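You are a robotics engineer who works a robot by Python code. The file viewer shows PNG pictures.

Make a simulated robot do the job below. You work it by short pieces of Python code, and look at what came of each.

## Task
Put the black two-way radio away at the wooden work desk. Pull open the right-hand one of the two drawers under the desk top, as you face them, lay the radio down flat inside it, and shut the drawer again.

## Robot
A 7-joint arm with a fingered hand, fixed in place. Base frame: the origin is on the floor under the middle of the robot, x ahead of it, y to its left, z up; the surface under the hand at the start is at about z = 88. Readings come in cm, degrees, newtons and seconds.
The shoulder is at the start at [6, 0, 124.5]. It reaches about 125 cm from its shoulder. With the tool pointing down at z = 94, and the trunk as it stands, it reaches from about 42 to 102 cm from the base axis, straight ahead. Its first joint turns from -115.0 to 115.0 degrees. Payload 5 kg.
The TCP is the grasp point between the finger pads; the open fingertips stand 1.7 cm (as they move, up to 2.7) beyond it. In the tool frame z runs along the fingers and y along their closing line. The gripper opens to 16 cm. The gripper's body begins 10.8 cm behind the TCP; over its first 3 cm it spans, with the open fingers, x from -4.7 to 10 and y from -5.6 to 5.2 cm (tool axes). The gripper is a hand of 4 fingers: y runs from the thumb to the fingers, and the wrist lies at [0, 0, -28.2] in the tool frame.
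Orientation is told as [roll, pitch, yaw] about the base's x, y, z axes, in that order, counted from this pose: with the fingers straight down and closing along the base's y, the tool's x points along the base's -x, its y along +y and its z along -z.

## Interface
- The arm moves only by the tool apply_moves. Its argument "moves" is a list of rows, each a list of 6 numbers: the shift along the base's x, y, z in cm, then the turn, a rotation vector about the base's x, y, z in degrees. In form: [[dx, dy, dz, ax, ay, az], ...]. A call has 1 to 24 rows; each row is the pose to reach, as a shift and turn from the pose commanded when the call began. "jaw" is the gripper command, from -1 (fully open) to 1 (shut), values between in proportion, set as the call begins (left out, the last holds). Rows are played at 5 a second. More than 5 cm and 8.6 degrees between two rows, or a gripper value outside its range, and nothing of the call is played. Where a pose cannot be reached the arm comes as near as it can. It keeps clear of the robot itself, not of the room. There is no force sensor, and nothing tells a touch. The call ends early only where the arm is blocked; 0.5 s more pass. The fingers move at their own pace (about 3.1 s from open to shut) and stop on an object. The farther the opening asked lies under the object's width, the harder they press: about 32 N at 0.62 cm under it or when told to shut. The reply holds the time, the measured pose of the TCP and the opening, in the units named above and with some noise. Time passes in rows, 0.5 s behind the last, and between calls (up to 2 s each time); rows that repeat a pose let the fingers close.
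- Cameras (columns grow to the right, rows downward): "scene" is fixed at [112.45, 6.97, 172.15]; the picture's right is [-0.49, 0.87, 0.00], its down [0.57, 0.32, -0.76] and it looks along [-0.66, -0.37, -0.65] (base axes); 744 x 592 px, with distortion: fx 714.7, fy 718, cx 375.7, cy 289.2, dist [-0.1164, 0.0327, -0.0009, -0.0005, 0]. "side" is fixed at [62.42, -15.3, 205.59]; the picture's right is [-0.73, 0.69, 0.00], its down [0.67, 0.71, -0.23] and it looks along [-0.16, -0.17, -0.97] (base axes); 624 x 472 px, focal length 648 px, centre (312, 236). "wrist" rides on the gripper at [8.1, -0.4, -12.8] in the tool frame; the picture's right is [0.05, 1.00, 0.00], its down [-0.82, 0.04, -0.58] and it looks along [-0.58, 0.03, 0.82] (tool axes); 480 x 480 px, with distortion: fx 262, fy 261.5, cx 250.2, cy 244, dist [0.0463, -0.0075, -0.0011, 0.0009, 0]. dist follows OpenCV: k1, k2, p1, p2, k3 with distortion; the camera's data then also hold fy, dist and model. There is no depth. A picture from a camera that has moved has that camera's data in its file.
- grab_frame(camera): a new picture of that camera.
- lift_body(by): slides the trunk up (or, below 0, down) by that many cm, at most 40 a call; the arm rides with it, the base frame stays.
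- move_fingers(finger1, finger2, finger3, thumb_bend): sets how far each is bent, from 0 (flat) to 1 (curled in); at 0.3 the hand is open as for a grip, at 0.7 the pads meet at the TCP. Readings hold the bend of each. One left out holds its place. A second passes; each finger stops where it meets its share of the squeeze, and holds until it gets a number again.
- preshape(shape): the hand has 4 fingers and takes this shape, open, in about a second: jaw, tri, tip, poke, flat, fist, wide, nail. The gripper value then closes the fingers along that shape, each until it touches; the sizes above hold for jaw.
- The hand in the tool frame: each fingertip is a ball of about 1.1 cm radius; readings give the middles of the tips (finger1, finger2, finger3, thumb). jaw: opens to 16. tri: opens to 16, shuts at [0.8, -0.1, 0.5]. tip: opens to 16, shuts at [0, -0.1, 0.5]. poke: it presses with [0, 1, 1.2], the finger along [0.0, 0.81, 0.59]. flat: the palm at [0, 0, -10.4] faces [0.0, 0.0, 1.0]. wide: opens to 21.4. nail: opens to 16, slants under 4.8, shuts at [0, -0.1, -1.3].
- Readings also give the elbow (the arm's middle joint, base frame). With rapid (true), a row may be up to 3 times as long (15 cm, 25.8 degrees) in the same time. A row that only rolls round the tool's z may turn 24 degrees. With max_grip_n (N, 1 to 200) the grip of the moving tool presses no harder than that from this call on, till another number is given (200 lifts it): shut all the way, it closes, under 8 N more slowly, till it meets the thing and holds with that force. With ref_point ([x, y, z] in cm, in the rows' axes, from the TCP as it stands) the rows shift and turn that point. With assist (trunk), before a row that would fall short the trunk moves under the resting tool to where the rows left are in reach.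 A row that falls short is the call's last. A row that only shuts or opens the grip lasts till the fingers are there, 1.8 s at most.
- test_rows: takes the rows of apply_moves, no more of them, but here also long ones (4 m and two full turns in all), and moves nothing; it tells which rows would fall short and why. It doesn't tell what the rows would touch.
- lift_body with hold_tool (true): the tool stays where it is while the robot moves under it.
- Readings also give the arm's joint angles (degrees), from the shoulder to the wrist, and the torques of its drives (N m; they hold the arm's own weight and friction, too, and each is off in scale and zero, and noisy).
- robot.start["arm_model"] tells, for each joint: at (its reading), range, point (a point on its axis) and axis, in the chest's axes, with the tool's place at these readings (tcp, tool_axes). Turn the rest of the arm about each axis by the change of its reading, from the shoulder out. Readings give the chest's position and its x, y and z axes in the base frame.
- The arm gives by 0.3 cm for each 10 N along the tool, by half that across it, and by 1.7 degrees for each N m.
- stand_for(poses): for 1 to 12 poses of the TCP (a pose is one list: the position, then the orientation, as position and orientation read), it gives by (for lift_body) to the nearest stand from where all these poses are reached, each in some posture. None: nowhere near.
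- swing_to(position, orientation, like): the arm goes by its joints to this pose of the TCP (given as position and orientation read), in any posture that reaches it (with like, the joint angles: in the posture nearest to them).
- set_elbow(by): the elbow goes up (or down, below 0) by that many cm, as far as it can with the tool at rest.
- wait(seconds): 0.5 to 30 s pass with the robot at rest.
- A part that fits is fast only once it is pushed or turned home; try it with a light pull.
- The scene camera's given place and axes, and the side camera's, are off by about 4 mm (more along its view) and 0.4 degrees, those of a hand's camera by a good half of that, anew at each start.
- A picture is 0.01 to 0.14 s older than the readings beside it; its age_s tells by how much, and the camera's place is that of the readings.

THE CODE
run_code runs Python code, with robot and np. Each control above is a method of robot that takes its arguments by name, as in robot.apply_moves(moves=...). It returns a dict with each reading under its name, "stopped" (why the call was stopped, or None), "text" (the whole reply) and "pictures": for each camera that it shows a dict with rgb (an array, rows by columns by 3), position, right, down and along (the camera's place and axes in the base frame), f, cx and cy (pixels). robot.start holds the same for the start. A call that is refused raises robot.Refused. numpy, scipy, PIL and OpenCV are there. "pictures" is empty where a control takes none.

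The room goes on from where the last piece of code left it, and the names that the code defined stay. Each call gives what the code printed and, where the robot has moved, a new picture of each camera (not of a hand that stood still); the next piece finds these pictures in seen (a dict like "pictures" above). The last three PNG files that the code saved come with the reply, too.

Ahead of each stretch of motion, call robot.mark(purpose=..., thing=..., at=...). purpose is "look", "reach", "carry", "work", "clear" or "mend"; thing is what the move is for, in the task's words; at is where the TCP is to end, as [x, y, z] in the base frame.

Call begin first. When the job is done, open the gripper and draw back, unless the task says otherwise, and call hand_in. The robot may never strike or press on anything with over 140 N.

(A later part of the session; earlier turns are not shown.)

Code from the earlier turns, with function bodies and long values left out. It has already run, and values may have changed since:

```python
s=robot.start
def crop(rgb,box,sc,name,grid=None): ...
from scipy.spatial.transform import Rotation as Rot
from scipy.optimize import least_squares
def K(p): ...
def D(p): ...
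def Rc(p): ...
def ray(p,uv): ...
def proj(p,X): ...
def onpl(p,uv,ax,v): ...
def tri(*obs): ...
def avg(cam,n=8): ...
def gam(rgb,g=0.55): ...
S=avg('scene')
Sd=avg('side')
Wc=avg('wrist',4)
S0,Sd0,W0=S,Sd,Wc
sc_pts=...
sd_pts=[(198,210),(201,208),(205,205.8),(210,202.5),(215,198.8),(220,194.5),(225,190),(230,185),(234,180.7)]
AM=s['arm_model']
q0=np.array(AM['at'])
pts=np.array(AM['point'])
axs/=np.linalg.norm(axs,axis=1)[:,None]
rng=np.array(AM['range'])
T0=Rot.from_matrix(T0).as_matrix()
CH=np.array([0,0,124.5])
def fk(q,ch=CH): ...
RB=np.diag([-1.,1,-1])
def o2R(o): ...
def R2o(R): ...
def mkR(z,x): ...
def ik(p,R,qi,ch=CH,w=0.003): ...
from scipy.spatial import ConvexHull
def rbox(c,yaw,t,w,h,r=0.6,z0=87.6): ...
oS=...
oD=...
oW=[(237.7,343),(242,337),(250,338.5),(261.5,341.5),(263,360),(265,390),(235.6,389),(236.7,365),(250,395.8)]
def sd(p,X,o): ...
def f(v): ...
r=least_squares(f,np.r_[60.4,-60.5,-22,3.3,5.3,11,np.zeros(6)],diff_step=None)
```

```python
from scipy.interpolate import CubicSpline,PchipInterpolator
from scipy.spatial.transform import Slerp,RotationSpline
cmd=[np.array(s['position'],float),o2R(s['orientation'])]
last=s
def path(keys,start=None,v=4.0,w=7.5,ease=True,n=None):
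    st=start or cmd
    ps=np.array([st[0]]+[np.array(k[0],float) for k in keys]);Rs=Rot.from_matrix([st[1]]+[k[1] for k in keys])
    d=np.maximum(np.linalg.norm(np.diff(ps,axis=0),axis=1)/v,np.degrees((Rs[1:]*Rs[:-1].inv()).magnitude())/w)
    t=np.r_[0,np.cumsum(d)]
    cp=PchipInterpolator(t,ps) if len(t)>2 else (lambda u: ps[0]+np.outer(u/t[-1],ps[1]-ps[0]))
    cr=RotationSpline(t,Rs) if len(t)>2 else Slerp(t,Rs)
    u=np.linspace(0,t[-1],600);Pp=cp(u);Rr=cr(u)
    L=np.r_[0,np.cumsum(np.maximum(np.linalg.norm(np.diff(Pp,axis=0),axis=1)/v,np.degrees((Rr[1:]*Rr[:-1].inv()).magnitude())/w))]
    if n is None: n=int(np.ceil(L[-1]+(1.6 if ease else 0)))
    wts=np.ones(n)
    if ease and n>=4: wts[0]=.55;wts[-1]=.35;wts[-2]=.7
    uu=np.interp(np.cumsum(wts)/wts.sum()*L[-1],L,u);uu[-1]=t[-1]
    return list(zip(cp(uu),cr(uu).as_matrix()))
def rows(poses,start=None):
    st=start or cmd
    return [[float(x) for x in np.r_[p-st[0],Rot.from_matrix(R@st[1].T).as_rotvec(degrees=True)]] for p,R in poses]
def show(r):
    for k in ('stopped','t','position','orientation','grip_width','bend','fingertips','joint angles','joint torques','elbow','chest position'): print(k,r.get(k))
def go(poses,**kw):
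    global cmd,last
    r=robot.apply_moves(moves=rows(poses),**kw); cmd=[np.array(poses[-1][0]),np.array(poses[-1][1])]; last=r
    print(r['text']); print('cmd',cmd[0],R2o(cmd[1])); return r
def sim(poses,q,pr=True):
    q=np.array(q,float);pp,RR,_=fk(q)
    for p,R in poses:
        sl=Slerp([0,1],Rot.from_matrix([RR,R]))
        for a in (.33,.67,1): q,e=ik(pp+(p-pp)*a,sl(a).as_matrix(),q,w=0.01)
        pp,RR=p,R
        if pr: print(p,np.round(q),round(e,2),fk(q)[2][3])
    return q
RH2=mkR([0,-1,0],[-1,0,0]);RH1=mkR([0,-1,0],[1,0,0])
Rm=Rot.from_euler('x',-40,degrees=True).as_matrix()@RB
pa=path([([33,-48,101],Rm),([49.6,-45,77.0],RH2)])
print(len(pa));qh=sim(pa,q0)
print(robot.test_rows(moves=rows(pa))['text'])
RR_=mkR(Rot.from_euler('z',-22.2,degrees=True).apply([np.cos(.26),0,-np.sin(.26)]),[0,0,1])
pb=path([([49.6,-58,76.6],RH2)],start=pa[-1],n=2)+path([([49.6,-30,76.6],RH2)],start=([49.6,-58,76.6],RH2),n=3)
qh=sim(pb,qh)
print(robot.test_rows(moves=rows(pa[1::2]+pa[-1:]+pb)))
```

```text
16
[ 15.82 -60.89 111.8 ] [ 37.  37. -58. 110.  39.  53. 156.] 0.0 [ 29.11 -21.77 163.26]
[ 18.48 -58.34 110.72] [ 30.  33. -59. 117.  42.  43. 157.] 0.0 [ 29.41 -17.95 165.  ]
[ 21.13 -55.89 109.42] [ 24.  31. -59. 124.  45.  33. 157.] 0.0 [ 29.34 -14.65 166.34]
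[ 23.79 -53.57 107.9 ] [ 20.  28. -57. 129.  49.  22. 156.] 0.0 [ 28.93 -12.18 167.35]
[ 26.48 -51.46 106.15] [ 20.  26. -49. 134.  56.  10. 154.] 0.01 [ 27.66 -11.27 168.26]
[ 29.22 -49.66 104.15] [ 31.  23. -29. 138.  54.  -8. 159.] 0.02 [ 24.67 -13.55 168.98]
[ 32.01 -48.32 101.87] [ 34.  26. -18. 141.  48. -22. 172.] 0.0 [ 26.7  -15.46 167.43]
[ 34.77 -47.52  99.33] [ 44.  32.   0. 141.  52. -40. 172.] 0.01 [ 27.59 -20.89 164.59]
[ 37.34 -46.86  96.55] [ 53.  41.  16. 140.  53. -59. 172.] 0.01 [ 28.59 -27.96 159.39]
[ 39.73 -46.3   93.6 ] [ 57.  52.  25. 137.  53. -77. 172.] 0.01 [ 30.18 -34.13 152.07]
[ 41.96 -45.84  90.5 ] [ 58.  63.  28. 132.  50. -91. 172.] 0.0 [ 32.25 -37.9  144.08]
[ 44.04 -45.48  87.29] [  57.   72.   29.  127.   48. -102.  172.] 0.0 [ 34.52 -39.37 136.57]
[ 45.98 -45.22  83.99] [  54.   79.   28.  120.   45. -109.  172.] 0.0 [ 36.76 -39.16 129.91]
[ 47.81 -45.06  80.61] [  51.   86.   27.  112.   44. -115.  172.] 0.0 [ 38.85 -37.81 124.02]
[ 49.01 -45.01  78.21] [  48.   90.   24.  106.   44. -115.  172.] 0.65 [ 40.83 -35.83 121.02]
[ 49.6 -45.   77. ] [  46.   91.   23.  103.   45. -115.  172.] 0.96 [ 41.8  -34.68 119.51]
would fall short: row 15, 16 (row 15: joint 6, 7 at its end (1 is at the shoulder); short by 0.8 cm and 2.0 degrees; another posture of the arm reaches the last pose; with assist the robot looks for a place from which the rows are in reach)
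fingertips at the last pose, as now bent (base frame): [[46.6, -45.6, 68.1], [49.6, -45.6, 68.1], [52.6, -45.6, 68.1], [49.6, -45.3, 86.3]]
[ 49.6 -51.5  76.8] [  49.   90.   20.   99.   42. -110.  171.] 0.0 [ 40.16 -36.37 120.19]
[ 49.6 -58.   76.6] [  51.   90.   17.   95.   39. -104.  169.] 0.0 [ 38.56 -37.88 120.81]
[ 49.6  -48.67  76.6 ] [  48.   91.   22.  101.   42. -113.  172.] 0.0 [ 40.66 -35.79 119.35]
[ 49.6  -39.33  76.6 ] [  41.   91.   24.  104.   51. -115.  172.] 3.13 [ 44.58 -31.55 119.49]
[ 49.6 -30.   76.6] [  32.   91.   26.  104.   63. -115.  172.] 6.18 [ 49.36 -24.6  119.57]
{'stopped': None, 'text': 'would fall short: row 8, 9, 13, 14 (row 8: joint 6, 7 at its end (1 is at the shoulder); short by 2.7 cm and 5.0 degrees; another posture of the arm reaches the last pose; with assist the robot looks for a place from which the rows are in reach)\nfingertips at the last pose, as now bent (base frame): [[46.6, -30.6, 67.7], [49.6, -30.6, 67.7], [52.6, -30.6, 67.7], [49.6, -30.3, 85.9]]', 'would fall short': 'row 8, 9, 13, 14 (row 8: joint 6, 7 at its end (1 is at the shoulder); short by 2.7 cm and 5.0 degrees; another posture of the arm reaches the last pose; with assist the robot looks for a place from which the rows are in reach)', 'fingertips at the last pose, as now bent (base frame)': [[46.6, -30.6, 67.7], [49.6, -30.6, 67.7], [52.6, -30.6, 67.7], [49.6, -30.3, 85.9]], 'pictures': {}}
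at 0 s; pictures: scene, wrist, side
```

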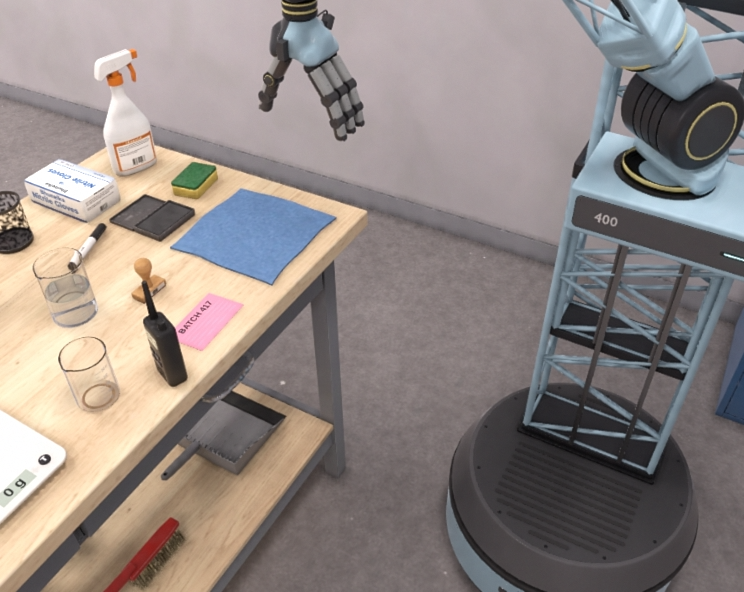

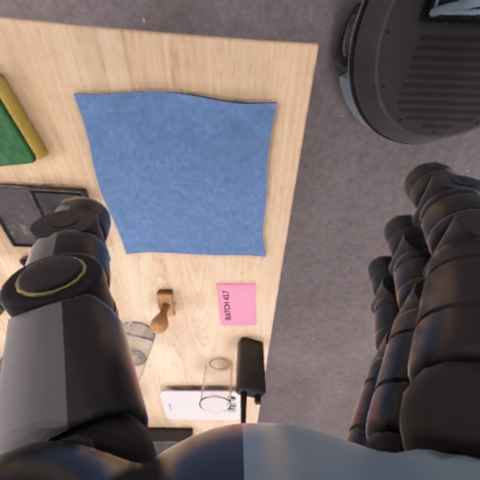

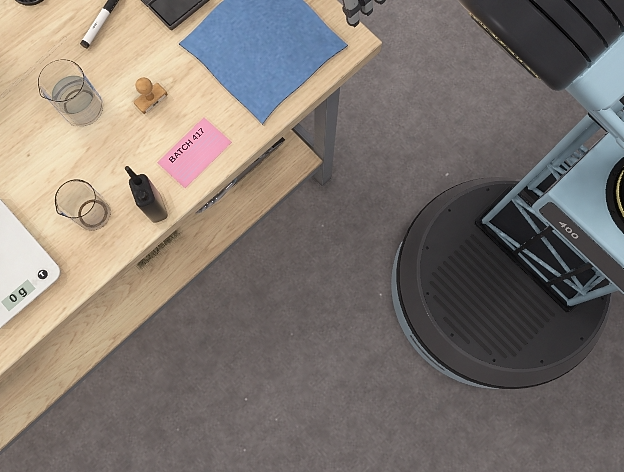

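```python
def Rh(tilt,roll):  # tilt from straight down toward -y, roll about the tool
    return Rot.from_euler('x',-tilt,degrees=True).as_matrix()@Rot.from_euler('z',roll,degrees=True).as_matrix()@RB
TL=82
RH=Rh(TL,180)
pa=path([([27,-56,108],Rh(15,55)),([41,-47,96],Rh(45,120)),([49.6,-46,78.3],RH)],w=8.0)
print(len(pa));qh=sim(pa,q0)
print(robot.test_rows(moves=rows(pa))['text'])
pb=path([([49.6,-58,76.6],RH)],start=pa[-1],n=2)+path([([49.6,-30,76.6],RH)],start=([49.6,-58,76.6],RH),n=3)
qh=sim(pb,qh)
print(robot.test_rows(moves=rows(pa[1::2]+pa[-1:]+pb))['text'])
```

```text
27
[ 15.34 -61.87 112.15] [ 39.  38. -57. 107.  38.  56. 153.] 0.0 [ 28.86 -23.07 162.65]
[ 17.13 -61.05 111.77] [ 37.  36. -56. 109.  37.  52. 148.] 0.0 [ 28.87 -21.45 163.57]
[ 18.9  -60.21 111.29] [ 35.  34. -55. 112.  36.  48. 143.] 0.0 [ 28.68 -20.02 164.44]
[ 20.64 -59.36 110.72] [ 33.  32. -53. 114.  35.  44. 138.] 0.0 [ 28.36 -18.77 165.22]
[ 22.36 -58.49 110.08] [ 32.  31. -51. 116.  34.  39. 133.] 0.0 [ 27.97 -17.68 165.91]
[ 24.05 -57.61 109.37] [ 31.  30. -49. 118.  33.  35. 128.] 0.0 [ 27.58 -16.75 166.5 ]
[ 25.71 -56.72 108.62] [ 30.  28. -47. 120.  32.  30. 123.] 0.0 [ 27.24 -15.93 166.99]
[ 27.33 -55.81 107.83] [ 29.  27. -44. 123.  32.  25. 119.] 0.0 [ 27.01 -15.22 167.37]
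[ 28.95 -54.79 106.94] [ 28.  27. -42. 125.  30.  20. 115.] 0.0 [ 26.99 -14.55 167.61]
[ 30.57 -53.65 105.91] [ 27.  27. -39. 127.  29.  14. 111.] 0.0 [ 27.31 -13.94 167.65]
[ 32.18 -52.45 104.77] [ 25.  27. -38. 130.  27.   8. 109.] 0.0 [ 28.14 -13.33 167.43]
[ 33.77 -51.24 103.52] [ 22.  28. -37. 132.  25.   3. 107.] 0.0 [ 29.69 -12.58 166.82]
[ 35.32 -50.08 102.17] [ 19.  31. -37. 133.  24.  -3. 105.] 0.0 [ 32.04 -11.5  165.74]
[ 36.84 -49.01 100.74] [ 14.  34. -38. 135.  23.  -8. 104.] 0.0 [ 35.07  -9.98 164.07]
[ 38.29 -48.1   99.24] [  9.  38. -40. 135.  24. -12. 102.] 0.0 [ 38.57  -7.94 161.74]
[ 39.66 -47.41  97.69] [  4.  43. -42. 135.  25. -16. 101.] 0.0 [ 42.28  -5.33 158.65]
[ 40.92 -47.01  96.11] [ -1.  49. -44. 135.  26. -18.  99.] 0.0 [ 45.89  -2.2  154.75]
[ 42.1  -46.82  94.46] [ -6.  56. -46. 133.  29. -19.  97.] 0.0 [ 49.15   1.5  149.94]
[ 43.23 -46.64  92.72] [-11.  64. -49. 132.  32. -18.  95.] 0.0 [ 51.73   5.79 144.16]
[ 44.32 -46.48  90.89] [-16.  72. -51. 129.  35. -16.  94.] 0.0 [ 53.27  10.44 137.44]
[ 45.35 -46.34  88.99] [-22.  81. -53. 126.  38. -12.  92.] 0.0 [ 53.48  15.11 129.87]
[ 46.31 -46.22  87.02] [-27.  91. -56. 123.  41.  -7.  92.] 0.0 [ 52.13  19.36 121.64]
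[ 47.22 -46.13  84.98] [-32. 100. -58. 120.  42.  -2.  92.] 0.0 [ 49.25  22.66 113.24]
[ 48.07 -46.06  82.86] [-37. 110. -60. 116.  43.   4.  93.] 0.0 [ 45.21  24.65 105.35]
[ 48.85 -46.02  80.68] [-41. 119. -62. 112.  42.   9.  95.] 0.0 [40.59 25.28 98.51]
[ 49.36 -46.    79.1 ] [-44. 125. -62. 110.  41.  13.  96.] 0.0 [37.29 25.06 94.44]
[ 49.6 -46.   78.3] [-46. 127. -62. 108.  40.  14.  96.] 0.0 [35.67 24.79 92.62]
Traceback (most recent call last):
  File "code8", line 8, in <module>
    print(robot.test_rows(moves=rows(pa))['text'])
          ~~~~~~~~~~~~~~~^^^^^^^^^^^^^^^^
Refused: the rows must be a list of 1 to 24 entries
at 0 s; pictures: none, as the robot has not moved
```

```python
def Rz(a): return Rot.from_euler('z',a,degrees=True).as_matrix()
def Rrad(tilt,yaw=-22.2): return mkR(Rz(yaw)@np.array([np.cos(np.radians(tilt)),0,-np.sin(np.radians(tilt))]),[0,0,1])
def Rpl(tilt,yaw=0): return Rz(yaw)@mkR([-np.sin(np.radians(tilt)),0,-np.cos(np.radians(tilt))],[1,0,0])
for TL in (82,75,70):
    RH=Rh(TL,180)
    chain=[([27,-56,108],Rh(15,55)),([41,-47,96],Rh(45,120)),([49.6,-46,78.3],RH),([49.6,-58,76.6],RH),([49.6,-30,76.6],RH),([49.6,-24,78],RH),
       ([49,-30,96],RH),([50,-55.6,97],Rrad(15)),([60.8,-60,94],Rrad(15)),([58,-50,102],Rrad(25)),([53,-45,95],Rrad(70,-10)),([50,-45,90],Rpl(15)),([50,-45,75],Rpl(15)),([50,-45,93],Rpl(15)),([50,-22,93],Rh(40,180)),([50,-22,78],RH),([49.6,-57,76.6],RH)]
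    chain=[(np.array(p,float),R) for p,R in chain]
    print(TL,robot.test_rows(moves=rows(chain))['text'])
```

```text
82 would fall short: row 3, 4, 5, 6, 7, 8, 12, 13, 14, 15, 16, 17 (row 3: the arm would meet the robot's body; short by 1.5 cm and 22.0 degrees; another posture of the arm reaches the last pose; with assist the robot looks for a place from which the rows are in reach)
fingertips at the last pose, as now bent (base frame): [[52.6, -58.8, 85.5], [49.6, -58.8, 85.5], [46.6, -58.8, 85.5], [49.6, -56.0, 67.6]]
75 would fall short: row 3, 4, 5, 6, 7, 8, 12, 13, 14, 15, 16, 17 (row 3: joint 5 at its end (1 is at the shoulder); short by 6.9 cm and 104.0 degrees; another posture of the arm reaches the last pose; with assist the robot looks for a place from which the rows are in reach)
fingertips at the last pose, as now bent (base frame): [[52.6, -59.9, 85.2], [49.6, -59.9, 85.2], [46.6, -59.9, 85.2], [49.6, -54.9, 67.7]]
70 would fall short: row 3, 4, 5, 6, 7, 8, 9, 10, 11, 12, 13, 14, 15, 16, 17 (row 3: joint 5 at its end (1 is at the shoulder); short by 6.8 cm and 105.0 degrees; another posture of the arm reaches the last pose; with assist the robot looks for a place from which the rows are in reach)
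fingertips at the last pose, as now bent (base frame): [[52.6, -60.6, 84.9], [49.6, -60.6, 84.9], [46.6, -60.6, 84.9], [49.6, -54.1, 67.9]]
at 0 s; pictures: scene, wrist, side
```

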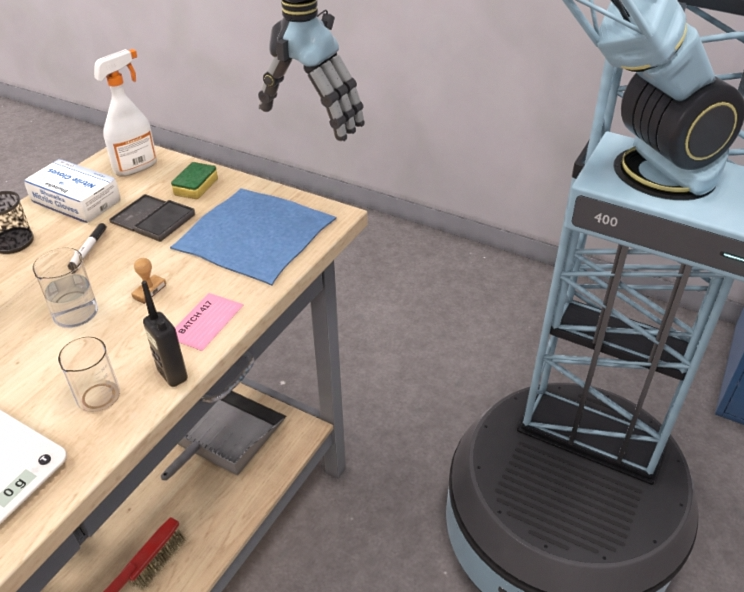

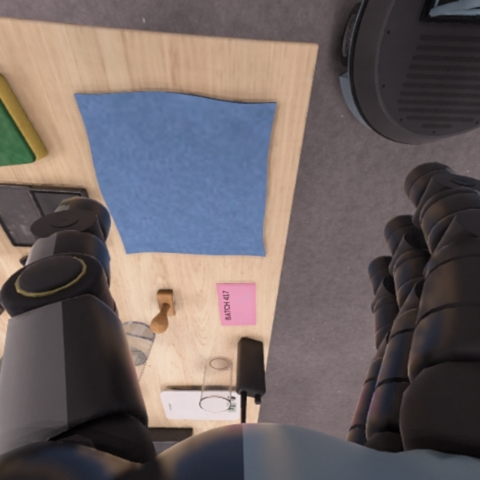

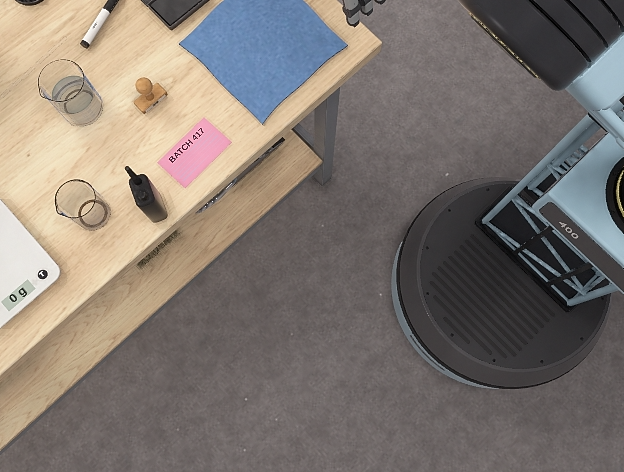

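```python
def ikq3(p,R,q3,seed,ch=CH):
    idx=[0,1,3,4,5,6]
    def f(x):
        q=np.insert(x,2,q3);a,b,_=fk(q,ch); return np.r_[a-p,Rot.from_matrix(b@R.T).as_rotvec()*30]
    r=least_squares(f,np.array(seed,float)[idx]);q=np.insert(r.x,2,q3);q[[4,6]]=(q[[4,6]]+180)%360-180;return q,np.linalg.norm(r.fun)
RH=Rh(80,180)
for name,p,R,seed in [('pre',[49.6,-46,78.3],RH,[10,85,0,100,85,-65,0]),('grip',[49.6,-58,76.6],RH,[10,85,0,100,85,-65,0]),('out',[49.6,-30,76.6],RH,[10,85,0,100,85,-65,0]),('radio',[60.8,-60,94],Rrad(15),[32,68,0,109,-27,-82,120]),('place',[50,-45,75],Rpl(15),[36,63,0,94,-6,34,56])]:
    print(name)
    for q3 in (-50,-35,-20,0,20):
        q,e=ikq3(np.array(p),R,q3,seed);print('  ',np.round(q),round(e,2),fk(q)[2][3])
```

```text
pre
   [-30. 106. -50. 109. 112. -20.   9.] 0.0 [ 48.39  20.89 107.84]
   [-14.  91. -35. 109.  89. -43.  18.] 0.0 [ 54.94   9.64 119.72]
   [  2.  83. -20. 109.  79. -62.  15.] 0.0 [ 55.97  -3.08 126.44]
   [ 23.  79.   0. 109.  66. -83.   8.] 0.0 [ 51.99 -19.26 129.39]
   [  44.   83.   20.  109.   51. -103.   -4.] 0.0 [ 43.24 -33.44 126.44]
grip
   [-12. 105. -50. 100.  90. -27.  22.] 0.0 [ 53.25   6.62 109.2 ]
   [  2.  92. -35. 100.  77. -46.  18.] 0.0 [ 55.65  -3.98 119.1 ]
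   [ 16.  85. -20. 100.  68. -63.  12.] 0.0 [ 53.78 -15.05 124.99]
   [ 35.  81.   0. 100.  55. -81.   1.] 0.0 [ 47.07 -28.5  127.66]
   [ 54.  85.  20. 100.  39. -96. -13.] 0.0 [ 36.81 -39.49 124.99]
out
   [ -56.  112.  -50.  111. -179.  -22.  -47.] 0.0 [ 34.1   35.59 103.15]
   [-37.  95. -35. 111. 120. -37.   2.] 0.0 [ 47.03  27.69 116.67]
   [-19.  86. -20. 111. 100. -57.  12.] 0.0 [ 53.71  15.32 124.1 ]
   [  3.  82.   0. 111.  85. -81.  13.] 0.0 [ 55.96  -2.59 127.32]
   [  25.   86.   20.  111.   69. -105.    8.] 0.0 [ 51.85 -20.18 124.09]
radio
   [ 19.  78. -50. 110. -18. -89. 137.] 0.0 [ 51.8  -18.94 131.82]
   [ 30.  68. -35. 110. -27. -83. 122.] 0.0 [ 46.02 -26.04 139.66]
   [ 42.  63. -20. 110. -33. -76. 110.] 0.0 [ 39.11 -32.16 143.96]
   [ 59.  60.   0. 110. -39. -67.  97.] 0.0 [ 29.19 -38.94 145.83]
   [ 76.  63.  20. 110. -43. -56.  83.] 0.0 [ 18.51 -44.42 143.96]
place
   [  7.  79. -50.  94.  60.  51.  10.] 0.0 [ 54.82  -9.02 131.22]
   [ 16.  71. -35.  94.  40.  41.  22.] 0.0 [ 51.7  -15.76 137.65]
   [ 27.  66. -20.  94.  16.  35.  39.] 0.0 [ 47.5 -22.4 141.4]
   [ 41.  63.   0.  94. -17.  35.  64.] 0.0 [ 40.97 -30.67 143.08]
   [ 56.  66.  20.  94. -45.  43.  84.] 0.0 [ 33.62 -38.22 141.4 ]
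at 0 s; pictures: none, as the robot has not moved
```

```python
def unwrap(rs):
    out=[];prev=np.zeros(3)
    for r in rs:
        v=np.array(r[3:]);a=np.linalg.norm(v)
        if a>1e-6:
            c=[v/a*(a+360*k) for k in(-2,-1,0,1)];v=min(c,key=lambda u:np.linalg.norm(u-prev))
        out.append(list(r[:3])+[float(x) for x in v]);prev=v
    return out
qpre,_=ikq3(np.array([49.6,-46,78.3]),RH,-31,[10,85,0,100,85,-65,0])
print(qpre)
def jpath(qa,qb,n): return [fk(qa+(qb-qa)*a)[:2] for a in np.linspace(0,1,n+1)[1:]]
jp=jpath(q0,qpre,12)
pr=cmd
for p,R in jp:
    print(p,'z',R[:,2],'x',R[:,0],round(np.degrees(Rot.from_matrix(R@pr[1].T).magnitude()),1));pr=(p,R)
ext=[(np.array([49.6,-58,76.6]),RH),(np.array([49.6,-44,76.6]),RH),(np.array([49.6,-30,76.6]),RH),(np.array([49.6,-24,77.6]),RH)]
print(robot.test_rows(moves=unwrap(rows(jp+ext)))['text'])
```

```text
[ -9.72  88.67 -31.   109.1   86.14 -48.26  17.28]
[ 19.89 -64.48 107.93] z [-0.04 -0.1  -0.99] x [-0.96 -0.26  0.07] 16.3
[ 25.33 -65.9  103.55] z [-0.08 -0.2  -0.98] x [-0.86 -0.48  0.17] 16.1
[ 30.49 -66.46  99.35] z [-0.1  -0.3  -0.95] x [-0.7  -0.66  0.28] 15.9
[ 35.21 -66.21  95.38] z [-0.12 -0.4  -0.91] x [-0.48 -0.78  0.4 ] 15.7
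[ 39.38 -65.23  91.7 ] z [-0.13 -0.49 -0.86] x [-0.24 -0.82  0.51] 15.6
[ 42.9  -63.63  88.37] z [-0.14 -0.59 -0.8 ] x [ 0.02 -0.81  0.59] 15.6
[ 45.72 -61.5   85.43] z [-0.14 -0.68 -0.72] x [ 0.27 -0.73  0.63] 15.6
[ 47.82 -58.94  82.95] z [-0.13 -0.76 -0.64] x [ 0.51 -0.6   0.62] 15.7
[ 49.2  -56.04  80.97] z [-0.11 -0.84 -0.54] x [ 0.72 -0.44  0.54] 15.8
[ 49.92 -52.89  79.53] z [-0.08 -0.9  -0.43] x [ 0.87 -0.27  0.41] 16.0
[ 50.02 -49.53  78.64] z [-0.05 -0.95 -0.3 ] x [ 0.97 -0.12  0.22] 16.2
[ 49.6 -46.   78.3] z [ 0.   -0.98 -0.17] x [1. 0. 0.] 16.4
every row is in reach
fingertips at the last pose, as now bent (base frame): [[52.6, -26.1, 86.5], [49.6, -26.1, 86.5], [46.6, -26.1, 86.5], [49.6, -22.7, 68.6]]
at 0 s; pictures: scene, wrist, side
```

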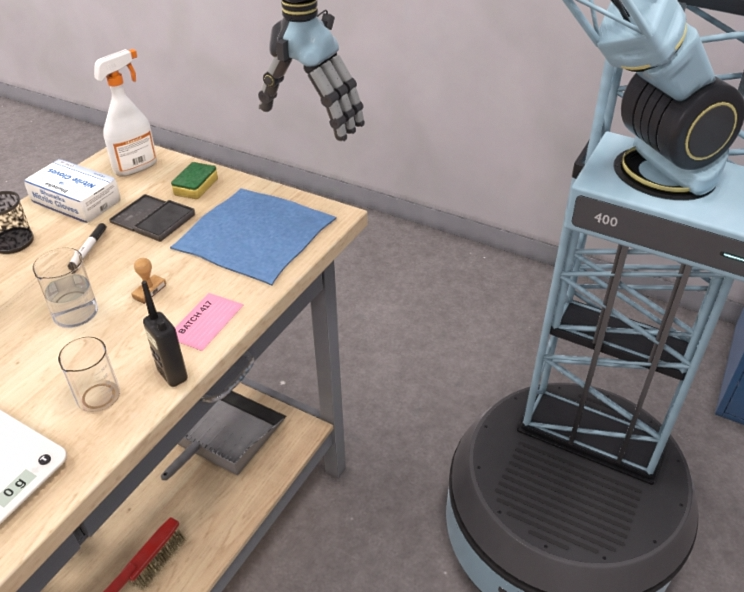

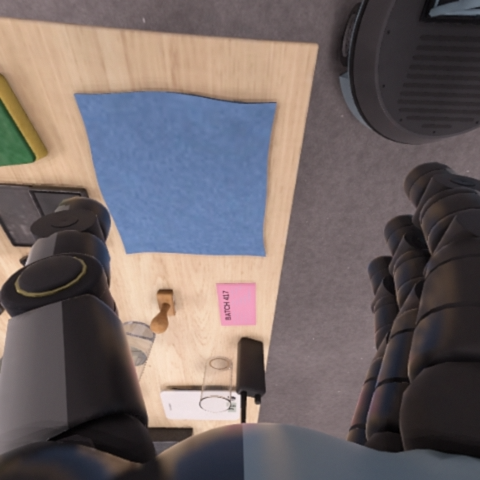

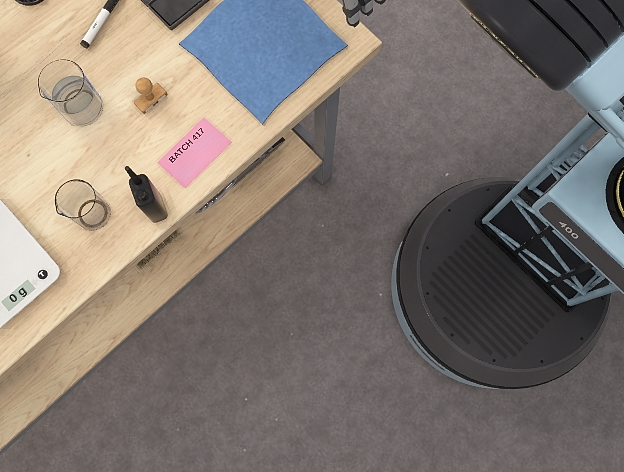

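```python
_rows=rows
def rows(poses,start=None): return unwrap(_rows(poses,start))
pa=path([([28,-59,106],jp[2][1]),([41,-52.5,96],jp[5][1]),([48,-47.5,86],jp[8][1]),([49.6,-46,78.3],RH)],w=8.4,n=24,ease=False)
pr=cmd
for p,R in pa:
    print(p,'z',R[:,2],round(np.linalg.norm(p-pr[0]),1),round(np.degrees(Rot.from_matrix(R@pr[1].T).magnitude()),1));pr=(p,R)
qh=sim(pa,q0)
print(robot.test_rows(moves=rows(pa))['text'])
print(robot.test_rows(moves=rows(pa[1::2]+ext))['text'])
chain=pa[2::3]+ext[:1]+ext[2:]+[(np.array(p,float),R) for p,R in [([49,-30,96],RH),([50,-55.6,97],Rrad(15)),([60.8,-60,94],Rrad(15)),([58,-50,102],Rrad(25)),([53,-45,95],Rrad(70,-10)),([50,-45,90],Rpl(15)),([50,-45,75],Rpl(15)),([50,-45,93],Rpl(15)),([50,-22,93],Rh(40,180)),([50,-22,78],RH)]]
print(robot.test_rows(moves=rows(chain))['text'])
```

```text
[ 16.62 -61.99 111.54] z [-0.03 -0.04 -1.  ] 2.4 8.0
[ 18.88 -61.56 110.64] z [-0.06 -0.09 -0.99] 2.5 8.0
[ 21.13 -61.03 109.63] z [-0.07 -0.14 -0.99] 2.5 8.0
[ 23.38 -60.43 108.53] z [-0.09 -0.19 -0.98] 2.6 8.0
[ 25.62 -59.76 107.34] z [-0.1  -0.24 -0.97] 2.6 8.0
[ 27.86 -59.04 106.08] z [-0.1  -0.29 -0.95] 2.7 8.0
[ 30.18 -58.19 104.67] z [-0.11 -0.34 -0.93] 2.8 8.0
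[ 32.59 -57.12 103.05] z [-0.12 -0.4  -0.91] 3.1 8.0
[ 35.   -55.92 101.3 ] z [-0.13 -0.44 -0.89] 3.2 8.0
[ 37.28 -54.69  99.49] z [-0.13 -0.49 -0.86] 3.2 8.0
[ 39.33 -53.51  97.68] z [-0.14 -0.54 -0.83] 3.0 8.0
[ 41.05 -52.47  95.95] z [-0.14 -0.59 -0.8 ] 2.7 8.0
[ 42.57 -51.49  94.23] z [-0.14 -0.64 -0.76] 2.5 8.0
[ 44.04 -50.49  92.48] z [-0.13 -0.68 -0.72] 2.5 8.0
[ 45.39 -49.53  90.73] z [-0.13 -0.72 -0.68] 2.4 8.0
[ 46.55 -48.66  89.01] z [-0.12 -0.77 -0.63] 2.2 8.0
[ 47.46 -47.95  87.37] z [-0.11 -0.8  -0.58] 2.0 8.0
[ 48.04 -47.46  85.86] z [-0.11 -0.84 -0.53] 1.7 8.0
[ 48.46 -47.09  84.43] z [-0.1  -0.87 -0.48] 1.5 8.0
[ 48.83 -46.74  83.07] z [-0.09 -0.9  -0.42] 1.5 8.0
[ 49.14 -46.44  81.77] z [-0.08 -0.93 -0.35] 1.4 8.0
[ 49.39 -46.21  80.54] z [-0.06 -0.95 -0.29] 1.3 8.0
[ 49.54 -46.06  79.38] z [-0.04 -0.97 -0.23] 1.2 8.0
[ 49.6 -46.   78.3] z [-0.   -0.98 -0.17] 1.1 8.0
[ 16.62 -61.99 111.54] [ 37.  38. -57. 108.  37.  53. 152.] 0.0 [ 29.67 -22.42 162.54]
[ 18.88 -61.56 110.64] [ 34.  37. -56. 110.  36.  48. 148.] 0.0 [ 30.43 -20.88 162.94]
[ 21.13 -61.03 109.63] [ 32.  36. -55. 112.  35.  43. 144.] 0.0 [ 31.07 -19.47 163.27]
[ 23.38 -60.43 108.53] [ 29.  36. -53. 114.  34.  38. 140.] 0.0 [ 31.67 -18.2  163.49]
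[ 25.62 -59.76 107.34] [ 27.  36. -51. 116.  33.  32. 137.] 0.0 [ 32.35 -17.07 163.55]
[ 27.86 -59.04 106.08] [ 25.  36. -50. 118.  32.  27. 134.] 0.0 [ 33.22 -16.06 163.38]
[ 30.18 -58.19 104.67] [ 22.  37. -48. 119.  30.  22. 131.] 0.0 [ 34.5  -15.02 162.88]
[ 32.59 -57.12 103.05] [ 19.  38. -47. 121.  29.  17. 129.] 0.0 [ 36.31 -13.78 161.94]
[ 35.   -55.92 101.3 ] [ 15.  41. -46. 122.  27.  12. 128.] 0.0 [ 38.61 -12.25 160.52]
[ 37.28 -54.69  99.49] [ 11.  44. -47. 123.  25.   8. 127.] 0.0 [ 41.26 -10.35 158.56]
[ 39.33 -53.51  97.68] [  7.  47. -47. 123.  24.   5. 126.] 0.0 [ 44.02  -8.07 156.12]
[ 41.05 -52.47  95.95] [  3.  52. -48. 123.  23.   2. 126.] 0.0 [ 46.65  -5.53 153.28]
[ 42.57 -51.49  94.23] [ -1.  56. -49. 123.  22.  -0. 125.] 0.0 [ 49.07  -2.66 149.97]
[ 44.04 -50.49  92.48] [ -5.  61. -50. 123.  21.  -2. 124.] 0.0 [ 51.21   0.62 146.09]
[ 45.39 -49.53  90.73] [ -9.  67. -51. 122.  21.  -3. 123.] 0.0 [ 52.88   4.2  141.7 ]
[ 46.55 -48.66  89.01] [-13.  73. -53. 121.  21.  -4. 122.] 0.0 [ 53.92   7.87 136.87]
[ 47.46 -47.95  87.37] [-17.  79. -54. 120.  21.  -3. 122.] 0.0 [ 54.25  11.43 131.73]
[ 48.04 -47.46  85.86] [-21.  85. -55. 119.  20.  -3. 121.] 0.0 [ 53.88  14.68 126.4 ]
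[ 48.46 -47.09  84.43] [-25.  91. -57. 118.  20.  -1. 120.] 0.0 [ 52.78  17.6  120.94]
[ 48.83 -46.74  83.07] [-28.  98. -58. 116.  19.   1. 120.] 0.0 [ 51.    20.12 115.5 ]
[ 49.14 -46.44  81.77] [-32. 104. -59. 114.  18.   3. 119.] 0.0 [ 48.67  22.1  110.31]
[ 49.39 -46.21  80.54] [-35. 110. -59. 112.  17.   6. 119.] 0.0 [ 45.96  23.51 105.48]
[ 49.54 -46.06  79.38] [-38. 115. -60. 111.  16.   8. 118.] 0.0 [ 43.    24.38 101.1 ]
[ 49.6 -46.   78.3] [-41. 121. -60. 109.  14.   9. 118.] 0.0 [39.89 24.79 97.15]
every row is in reach
fingertips at the last pose, as now bent (base frame): [[52.6, -48.1, 87.2], [49.6, -48.1, 87.2], [46.6, -48.1, 87.2], [49.6, -44.7, 69.3]]
every row is in reach
fingertips at the last pose, as now bent (base frame): [[52.6, -26.1, 86.5], [49.6, -26.1, 86.5], [46.6, -26.1, 86.5], [49.6, -22.7, 68.6]]
would fall short: row 17, 18, 19, 20, 21 (row 17: joint 7 at its end (1 is at the shoulder); short by 3.4 cm and 29.0 degrees; another posture of the arm reaches the last pose; with assist the robot looks for a place from which the rows are in reach)
fingertips at the last pose, as now bent (base frame): [[53.0, -24.1, 86.9], [50.0, -24.1, 86.9], [47.0, -24.1, 86.9], [50.0, -20.7, 69.0]]
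at 0 s; pictures: scene, wrist, side
```

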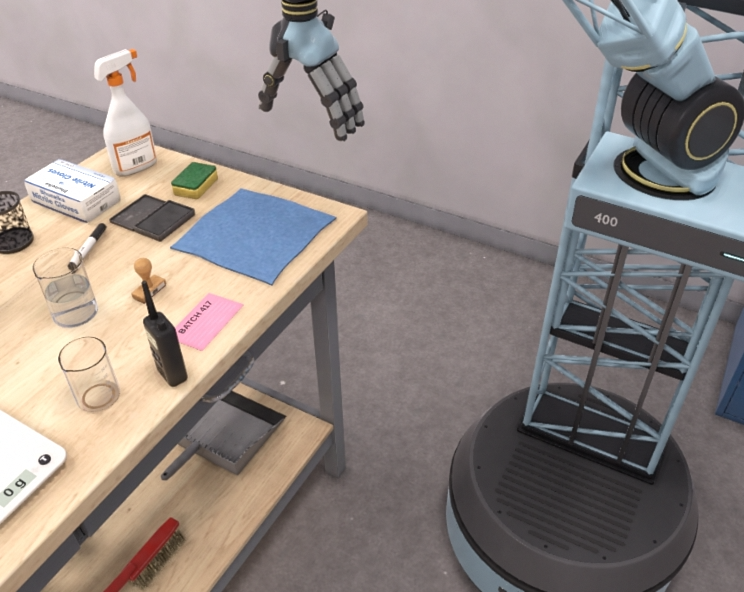

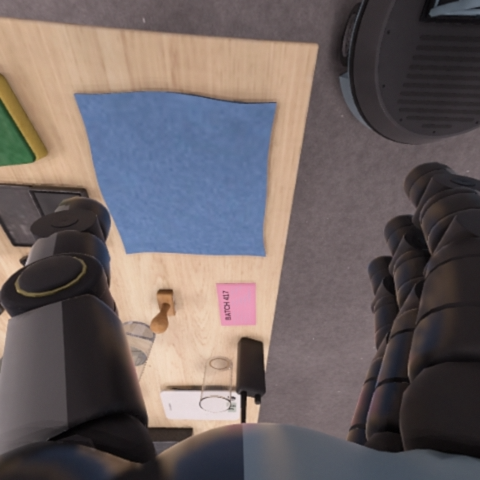

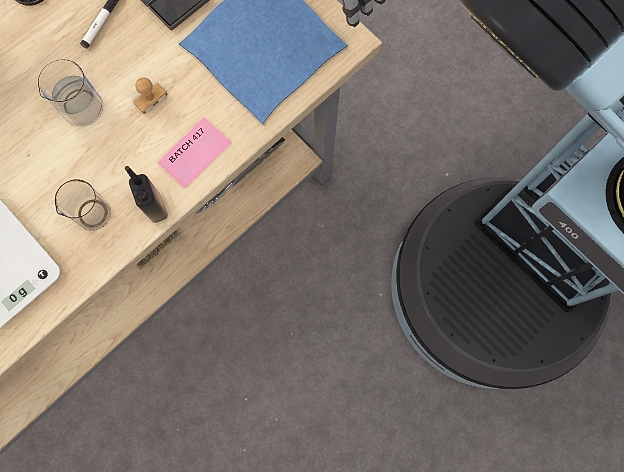

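```python
robot.mark(purpose="reach",thing="handle of the right-hand drawer",at=[49.6,-58,76.6])
r=go(pa,jaw=0.375)
```

```text
t: 6.9
position: [49.71, -45.83, 78.46]
orientation: [80.1, -0.2, 180.0]
grip_width: 5.01
shape: jaw
bend: [0.58, 0.58, 0.58, 0.58]
fingertips: [[3.04, 3.52, 0.57], [-0.04, 3.46, 0.66], [-3.01, 3.61, 0.49], [0.0, -3.7, 0.39]]
joint angles: [-21.6, 98.4, -41.8, 108.0, 98.5, -32.6, 15.5]
joint torques: [3.83, -38.46, -12.47, 4.5, 0.87, -2.19, -0.01]
elbow: [52.51, 15.17, 115.43]
joints allow a turn about the tool's z of: [110.0, -190.0]
trunk travel left (down, up): [-60.0, 39.0]
chest position: [-0.08, -0.1, 125.47]
chest axes: [[1.0, 0.0, -0.0002], [0.0, 1.0, 0.0], [0.0002, 0.0, 1.0]]
cmd [ 49.6 -46.   78.3] [ 80.   0. 180.]
at 7 s; pictures: scene, wrist, side
```

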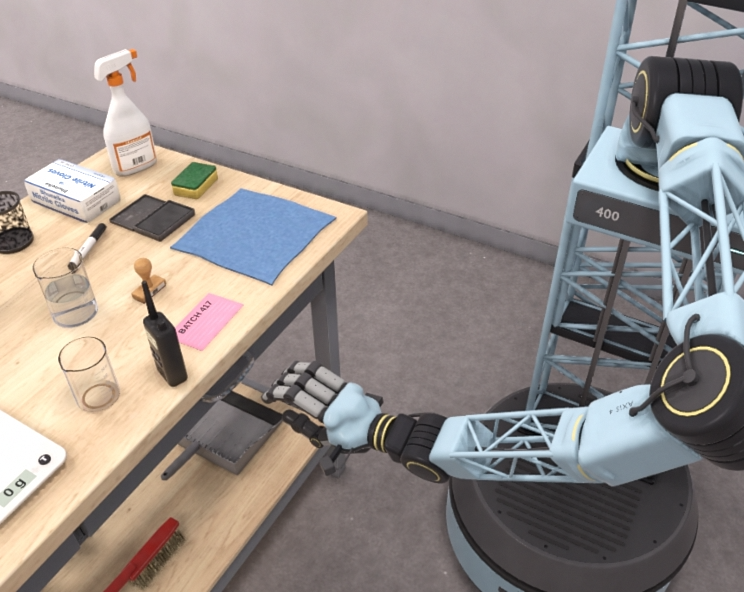

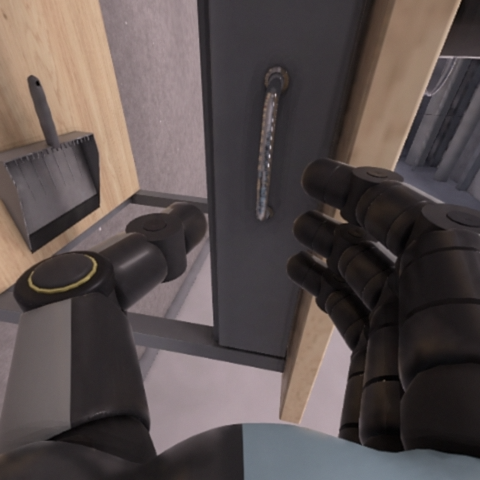

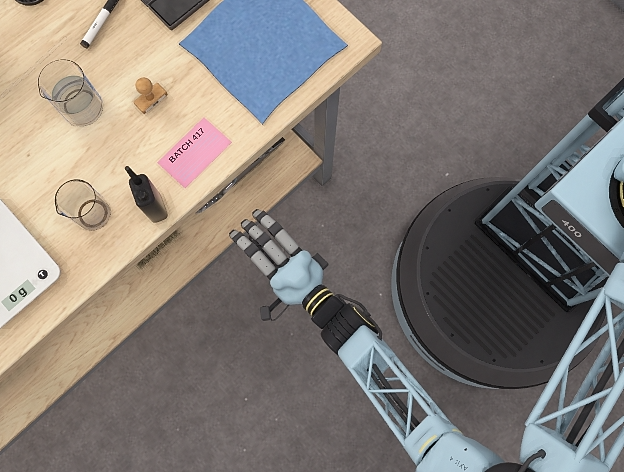

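```python
W1=avg('wrist',4);print({k:v for k,v in W1.items() if k!='rgb'})
crop(gam(W1['rgb']),(220,55,320,235),6,'a.png',10)
crop(gam(W1['rgb']),(180,280,340,430),6,'b.png',10)
```

```text
{'position': array([ 57.79, -33.04,  80.23]), 'right': array([ 0.05, -0.17,  0.98]), 'down': array([-0.81,  0.56,  0.14]), 'along': array([-0.58, -0.81, -0.11]), 'f': 262.0, 'cx': 250.2, 'cy': 244.0, 'fy': 261.5, 'dist': array([ 0.05, -0.01, -0.  ,  0.  ,  0.  ]), 'model': 'radial', 'age_s': 0.127}
at 7 s; pictures: a.png, b.png
```

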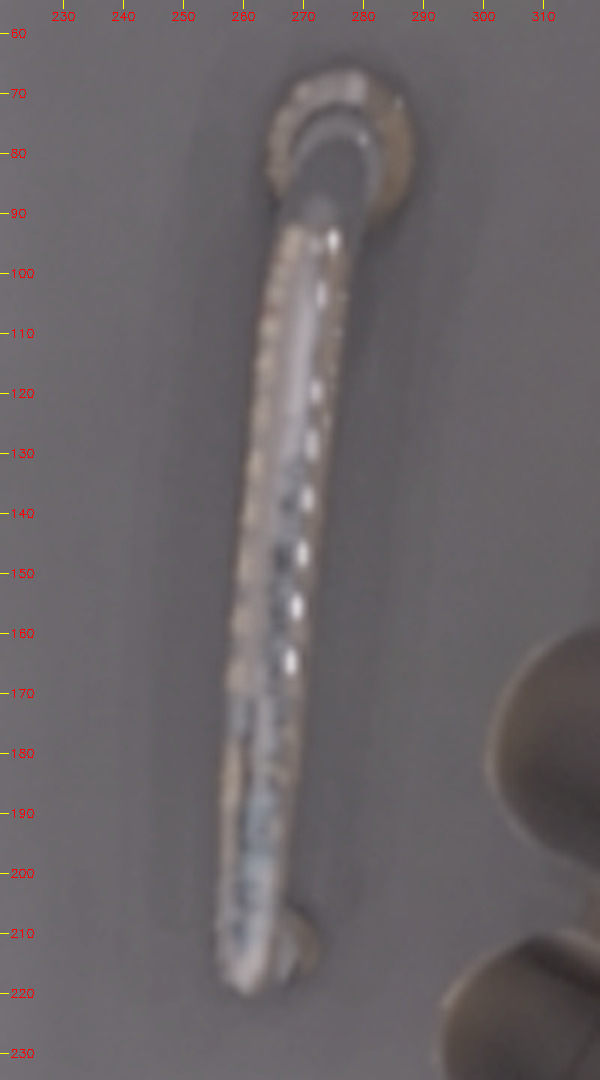

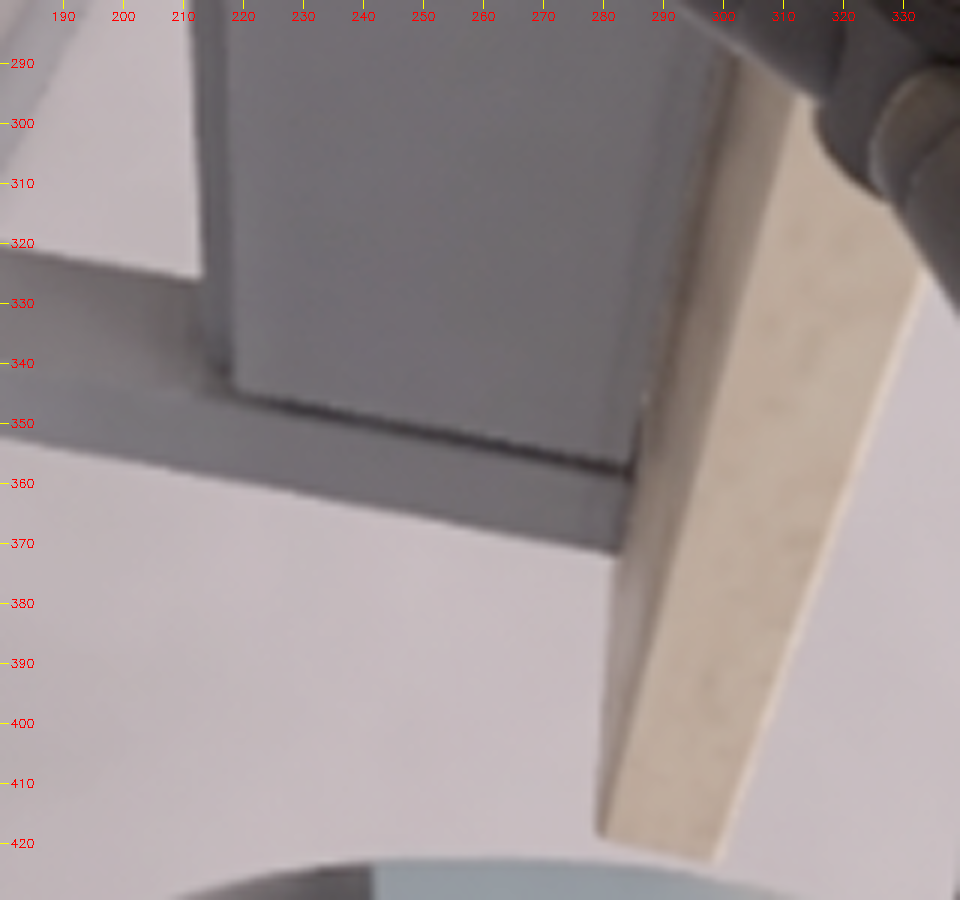

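```python
print('drawer corner',tri((W1,(218.5,344)),(S0,(323.5,289))))
print('desk corner top',onpl(W1,(299,423),2,87.6),onpl(W1,(299,423),1,-55.2),'bottom',onpl(W1,(279.5,419),1,-55.2))
for y in (-60,-60.5,-61,-61.5):
    print(y,'feet',onpl(W1,(276.5,79),1,y),onpl(W1,(264.5,211.5),1,y),'front',onpl(W1,(218.5,344),1,y),onpl(W1,(280.5,356.5),1,y),onpl(W1,(285,358),1,y), 'low rail',onpl(W1,(213,325),1,y))
for y in (-56.5,-57,-57.5):
    print(y,'bar',onpl(W1,(265,155),1,y),onpl(W1,(272,155),1,y)-onpl(W1,(259.3,155),1,y))
print('foot',tri((W1,(264.5,211.5)),(S0,(245,353.5))),tri((W1,(276.5,79)),(S0,(202,397))))
# fingertip check of the fixed cameras
Rn=o2R(last['orientation']);tips=np.array(last['position'])+np.array(last['fingertips'])@Rn.T
print(tips,proj(seen['scene'],tips),proj(seen['side'],tips),proj(W1,tips))
```

```text
drawer corner (array([ 15.56, -60.31,  71.94]), [0.19, 0.19])
desk corner top [  7.5  -53.78  87.6 ] [  4.07 -55.2   88.1 ] bottom [  3.89 -55.2   84.61]
-60 feet [ 56.18 -60.    77.9 ] [ 43.35 -60.    77.96] front [ 15.69 -60.    71.98] [ 15.51 -60.    83.09] [ 15.33 -60.    83.9 ] low rail [ 20.76 -60.    71.11]
-60.5 feet [ 56.15 -60.5   77.85] [ 43.09 -60.5   77.92] front [ 14.91 -60.5   71.82] [ 14.72 -60.5   83.15] [ 14.54 -60.5   83.97] low rail [ 20.07 -60.5   70.94]
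-61 feet [ 56.12 -61.    77.81] [ 42.82 -61.    77.88] front [ 14.13 -61.    71.67] [ 13.94 -61.    83.2 ] [ 13.75 -61.    84.04] low rail [ 19.39 -61.    70.77]
-61.5 feet [ 56.09 -61.5   77.77] [ 42.55 -61.5   77.84] front [ 13.35 -61.5   71.52] [ 13.16 -61.5   83.25] [ 12.96 -61.5   84.1 ] low rail [ 18.7 -61.5  70.6]
-56.5 bar [ 50.79 -56.5   77.82] [0.11 0.   1.12]
-57 bar [ 50.64 -57.    77.77] [0.12 0.   1.15]
-57.5 bar [ 50.49 -57.5   77.72] [0.12 0.   1.17]
foot (array([ 43.91, -59.19,  78.  ]), [0.11, 0.11]) (array([ 56.21, -59.38,  77.95]), [0.01, 0.01])
[[ 52.76 -47.    81.82]
 [ 49.68 -47.08  81.76]
 [ 46.71 -46.93  81.94]
 [ 49.7  -45.58  74.75]] [[269.09 396.21]
 [279.38 384.25]
 [289.92 372.54]
 [289.97 414.46]] [[236.93 236.62]
 [248.35 225.99]
 [259.91 216.27]
 [256.36 239.55]] [[319.94 177.22]
 [308.06 225.84]
 [302.86 265.4 ]
 [187.92 222.61]]
at 7 s; pictures: none, as the robot has not moved
```

```python
RH=Rh(84,180)
pg=path([([49.7,-52,77.6],RH),([49.7,-57.2,77.5],RH)],v=2.6)
print(len(pg))
r=go(pg)
r=go([pg[-1]],jaw=1)
```

```text
6
t: 8.4
position: [49.71, -56.72, 77.32]
orientation: [84.6, -0.1, 180.0]
grip_width: 4.92
shape: jaw
bend: [0.58, 0.58, 0.58, 0.58]
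fingertips: [[3.04, 3.52, 0.57], [-0.04, 3.46, 0.66], [-2.96, 3.4, 0.63], [0.0, -3.7, 0.39]]
joint angles: [-12.4, 105.5, -47.6, 98.6, 95.9, -33.3, 16.5]
joint torques: [6.55, -39.9, -17.42, 6.32, 1.07, -3.29, 0.04]
elbow: [52.84, 7.0, 109.35]
joints allow a turn about the tool's z of: [70.0, -190.0]
trunk travel left (down, up): [-61.1, 37.9]
chest position: [-0.03, 0.01, 125.54]
chest axes: [[1.0, 0.0005, -0.0003], [-0.0005, 1.0, 0.0002], [0.0003, -0.0002, 1.0]]
cmd [ 49.7 -57.2  77.5] [ 84.   0. 180.]
t: 11.1
position: [49.62, -57.31, 77.32]
orientation: [83.8, 0.0, 179.9]
grip_width: 0.44
shape: jaw
bend: [0.7, 0.71, 0.7, 0.73]
fingertips: [[3.02, 1.15, 0.52], [0.04, 0.91, 0.38], [-3.04, 1.13, 0.54], [0.05, -0.68, 0.1]]
joint angles: [-11.9, 105.5, -48.2, 98.5, 94.9, -32.3, 17.3]
joint torques: [0.59, -40.06, -13.97, 6.68, 1.27, -2.94, 0.03]
elbow: [53.32, 6.51, 109.54]
joints allow a turn about the tool's z of: [70.0, -190.0]
trunk travel left (down, up): [-61.1, 37.9]
chest position: [0.07, -0.08, 125.43]
chest axes: [[1.0, -0.0006, -0.0003], [0.0006, 1.0, 0.0008], [0.0003, -0.0008, 1.0]]
cmd [ 49.7 -57.2  77.5] [ 84.   0. 180.]
at 11 s; pictures: scene, wrist, side
```

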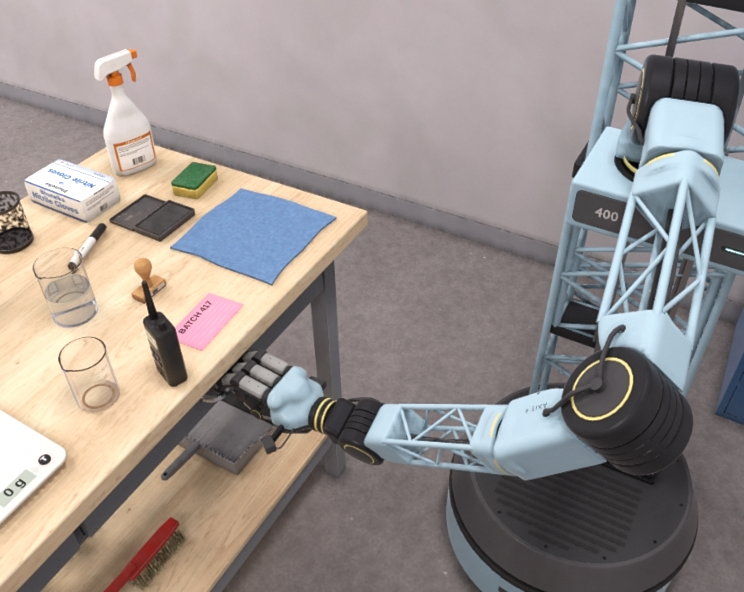

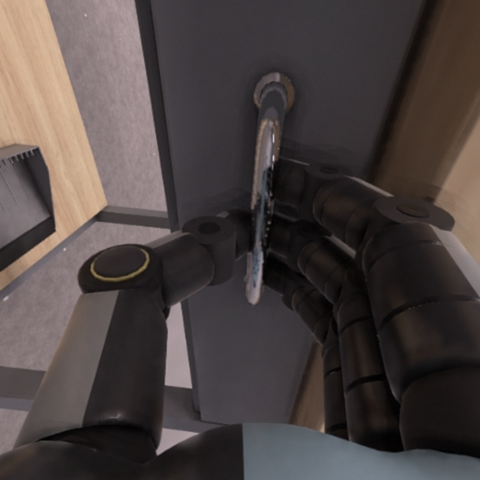

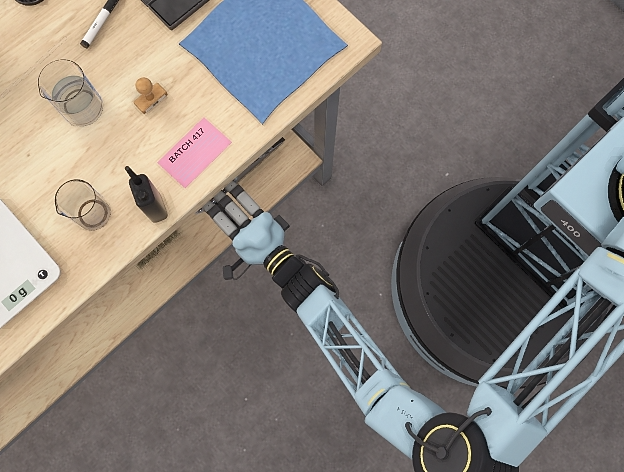

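```python
robot.mark(purpose="work",thing="right-hand drawer",at=[49.7,-35.2,77.5])
dy=np.cumsum([.5,1,1.5,2,2.3,2.4,2.4,2.4,2.3,2,1.5,1.1,.6])
pp=[(np.array([49.7,-57.2+d,77.5]),RH) for d in dy]
t=robot.test_rows(moves=rows(pp))['text'];print(t)
if t.startswith('every'): r=go(pp)
```

```text
every row is in reach
fingertips at the last pose, as now bent (base frame): [[52.7, -35.7, 78.7], [49.7, -35.6, 78.5], [46.7, -35.7, 78.7], [49.7, -35.1, 77.0]]
t: 14.3
position: [49.58, -35.24, 77.35]
orientation: [84.0, 0.0, -179.9]
grip_width: 0.0
shape: jaw
bend: [0.73, 0.68, 0.73, 0.72]
fingertips: [[3.04, 0.37, 0.19], [-0.02, 1.41, 0.75], [-2.99, 0.17, 0.28], [0.02, -0.27, 0.03]]
joint angles: [-27.8, 95.8, -32.5, 108.3, 109.8, -44.6, 9.0]
joint torques: [3.73, -41.51, -11.27, 5.85, 1.1, -4.21, 0.02]
elbow: [50.69, 20.94, 117.26]
joints allow a turn about the tool's z of: [90.0, -180.0]
trunk travel left (down, up): [-61.1, 37.9]
chest position: [0.02, -0.11, 125.84]
chest axes: [[1.0, 0.0, -0.0004], [0.0, 1.0, 0.0003], [0.0004, -0.0003, 1.0]]
cmd [ 49.7 -35.2  77.5] [ 84.   0. 180.]
at 14 s; pictures: scene, wrist, side
```

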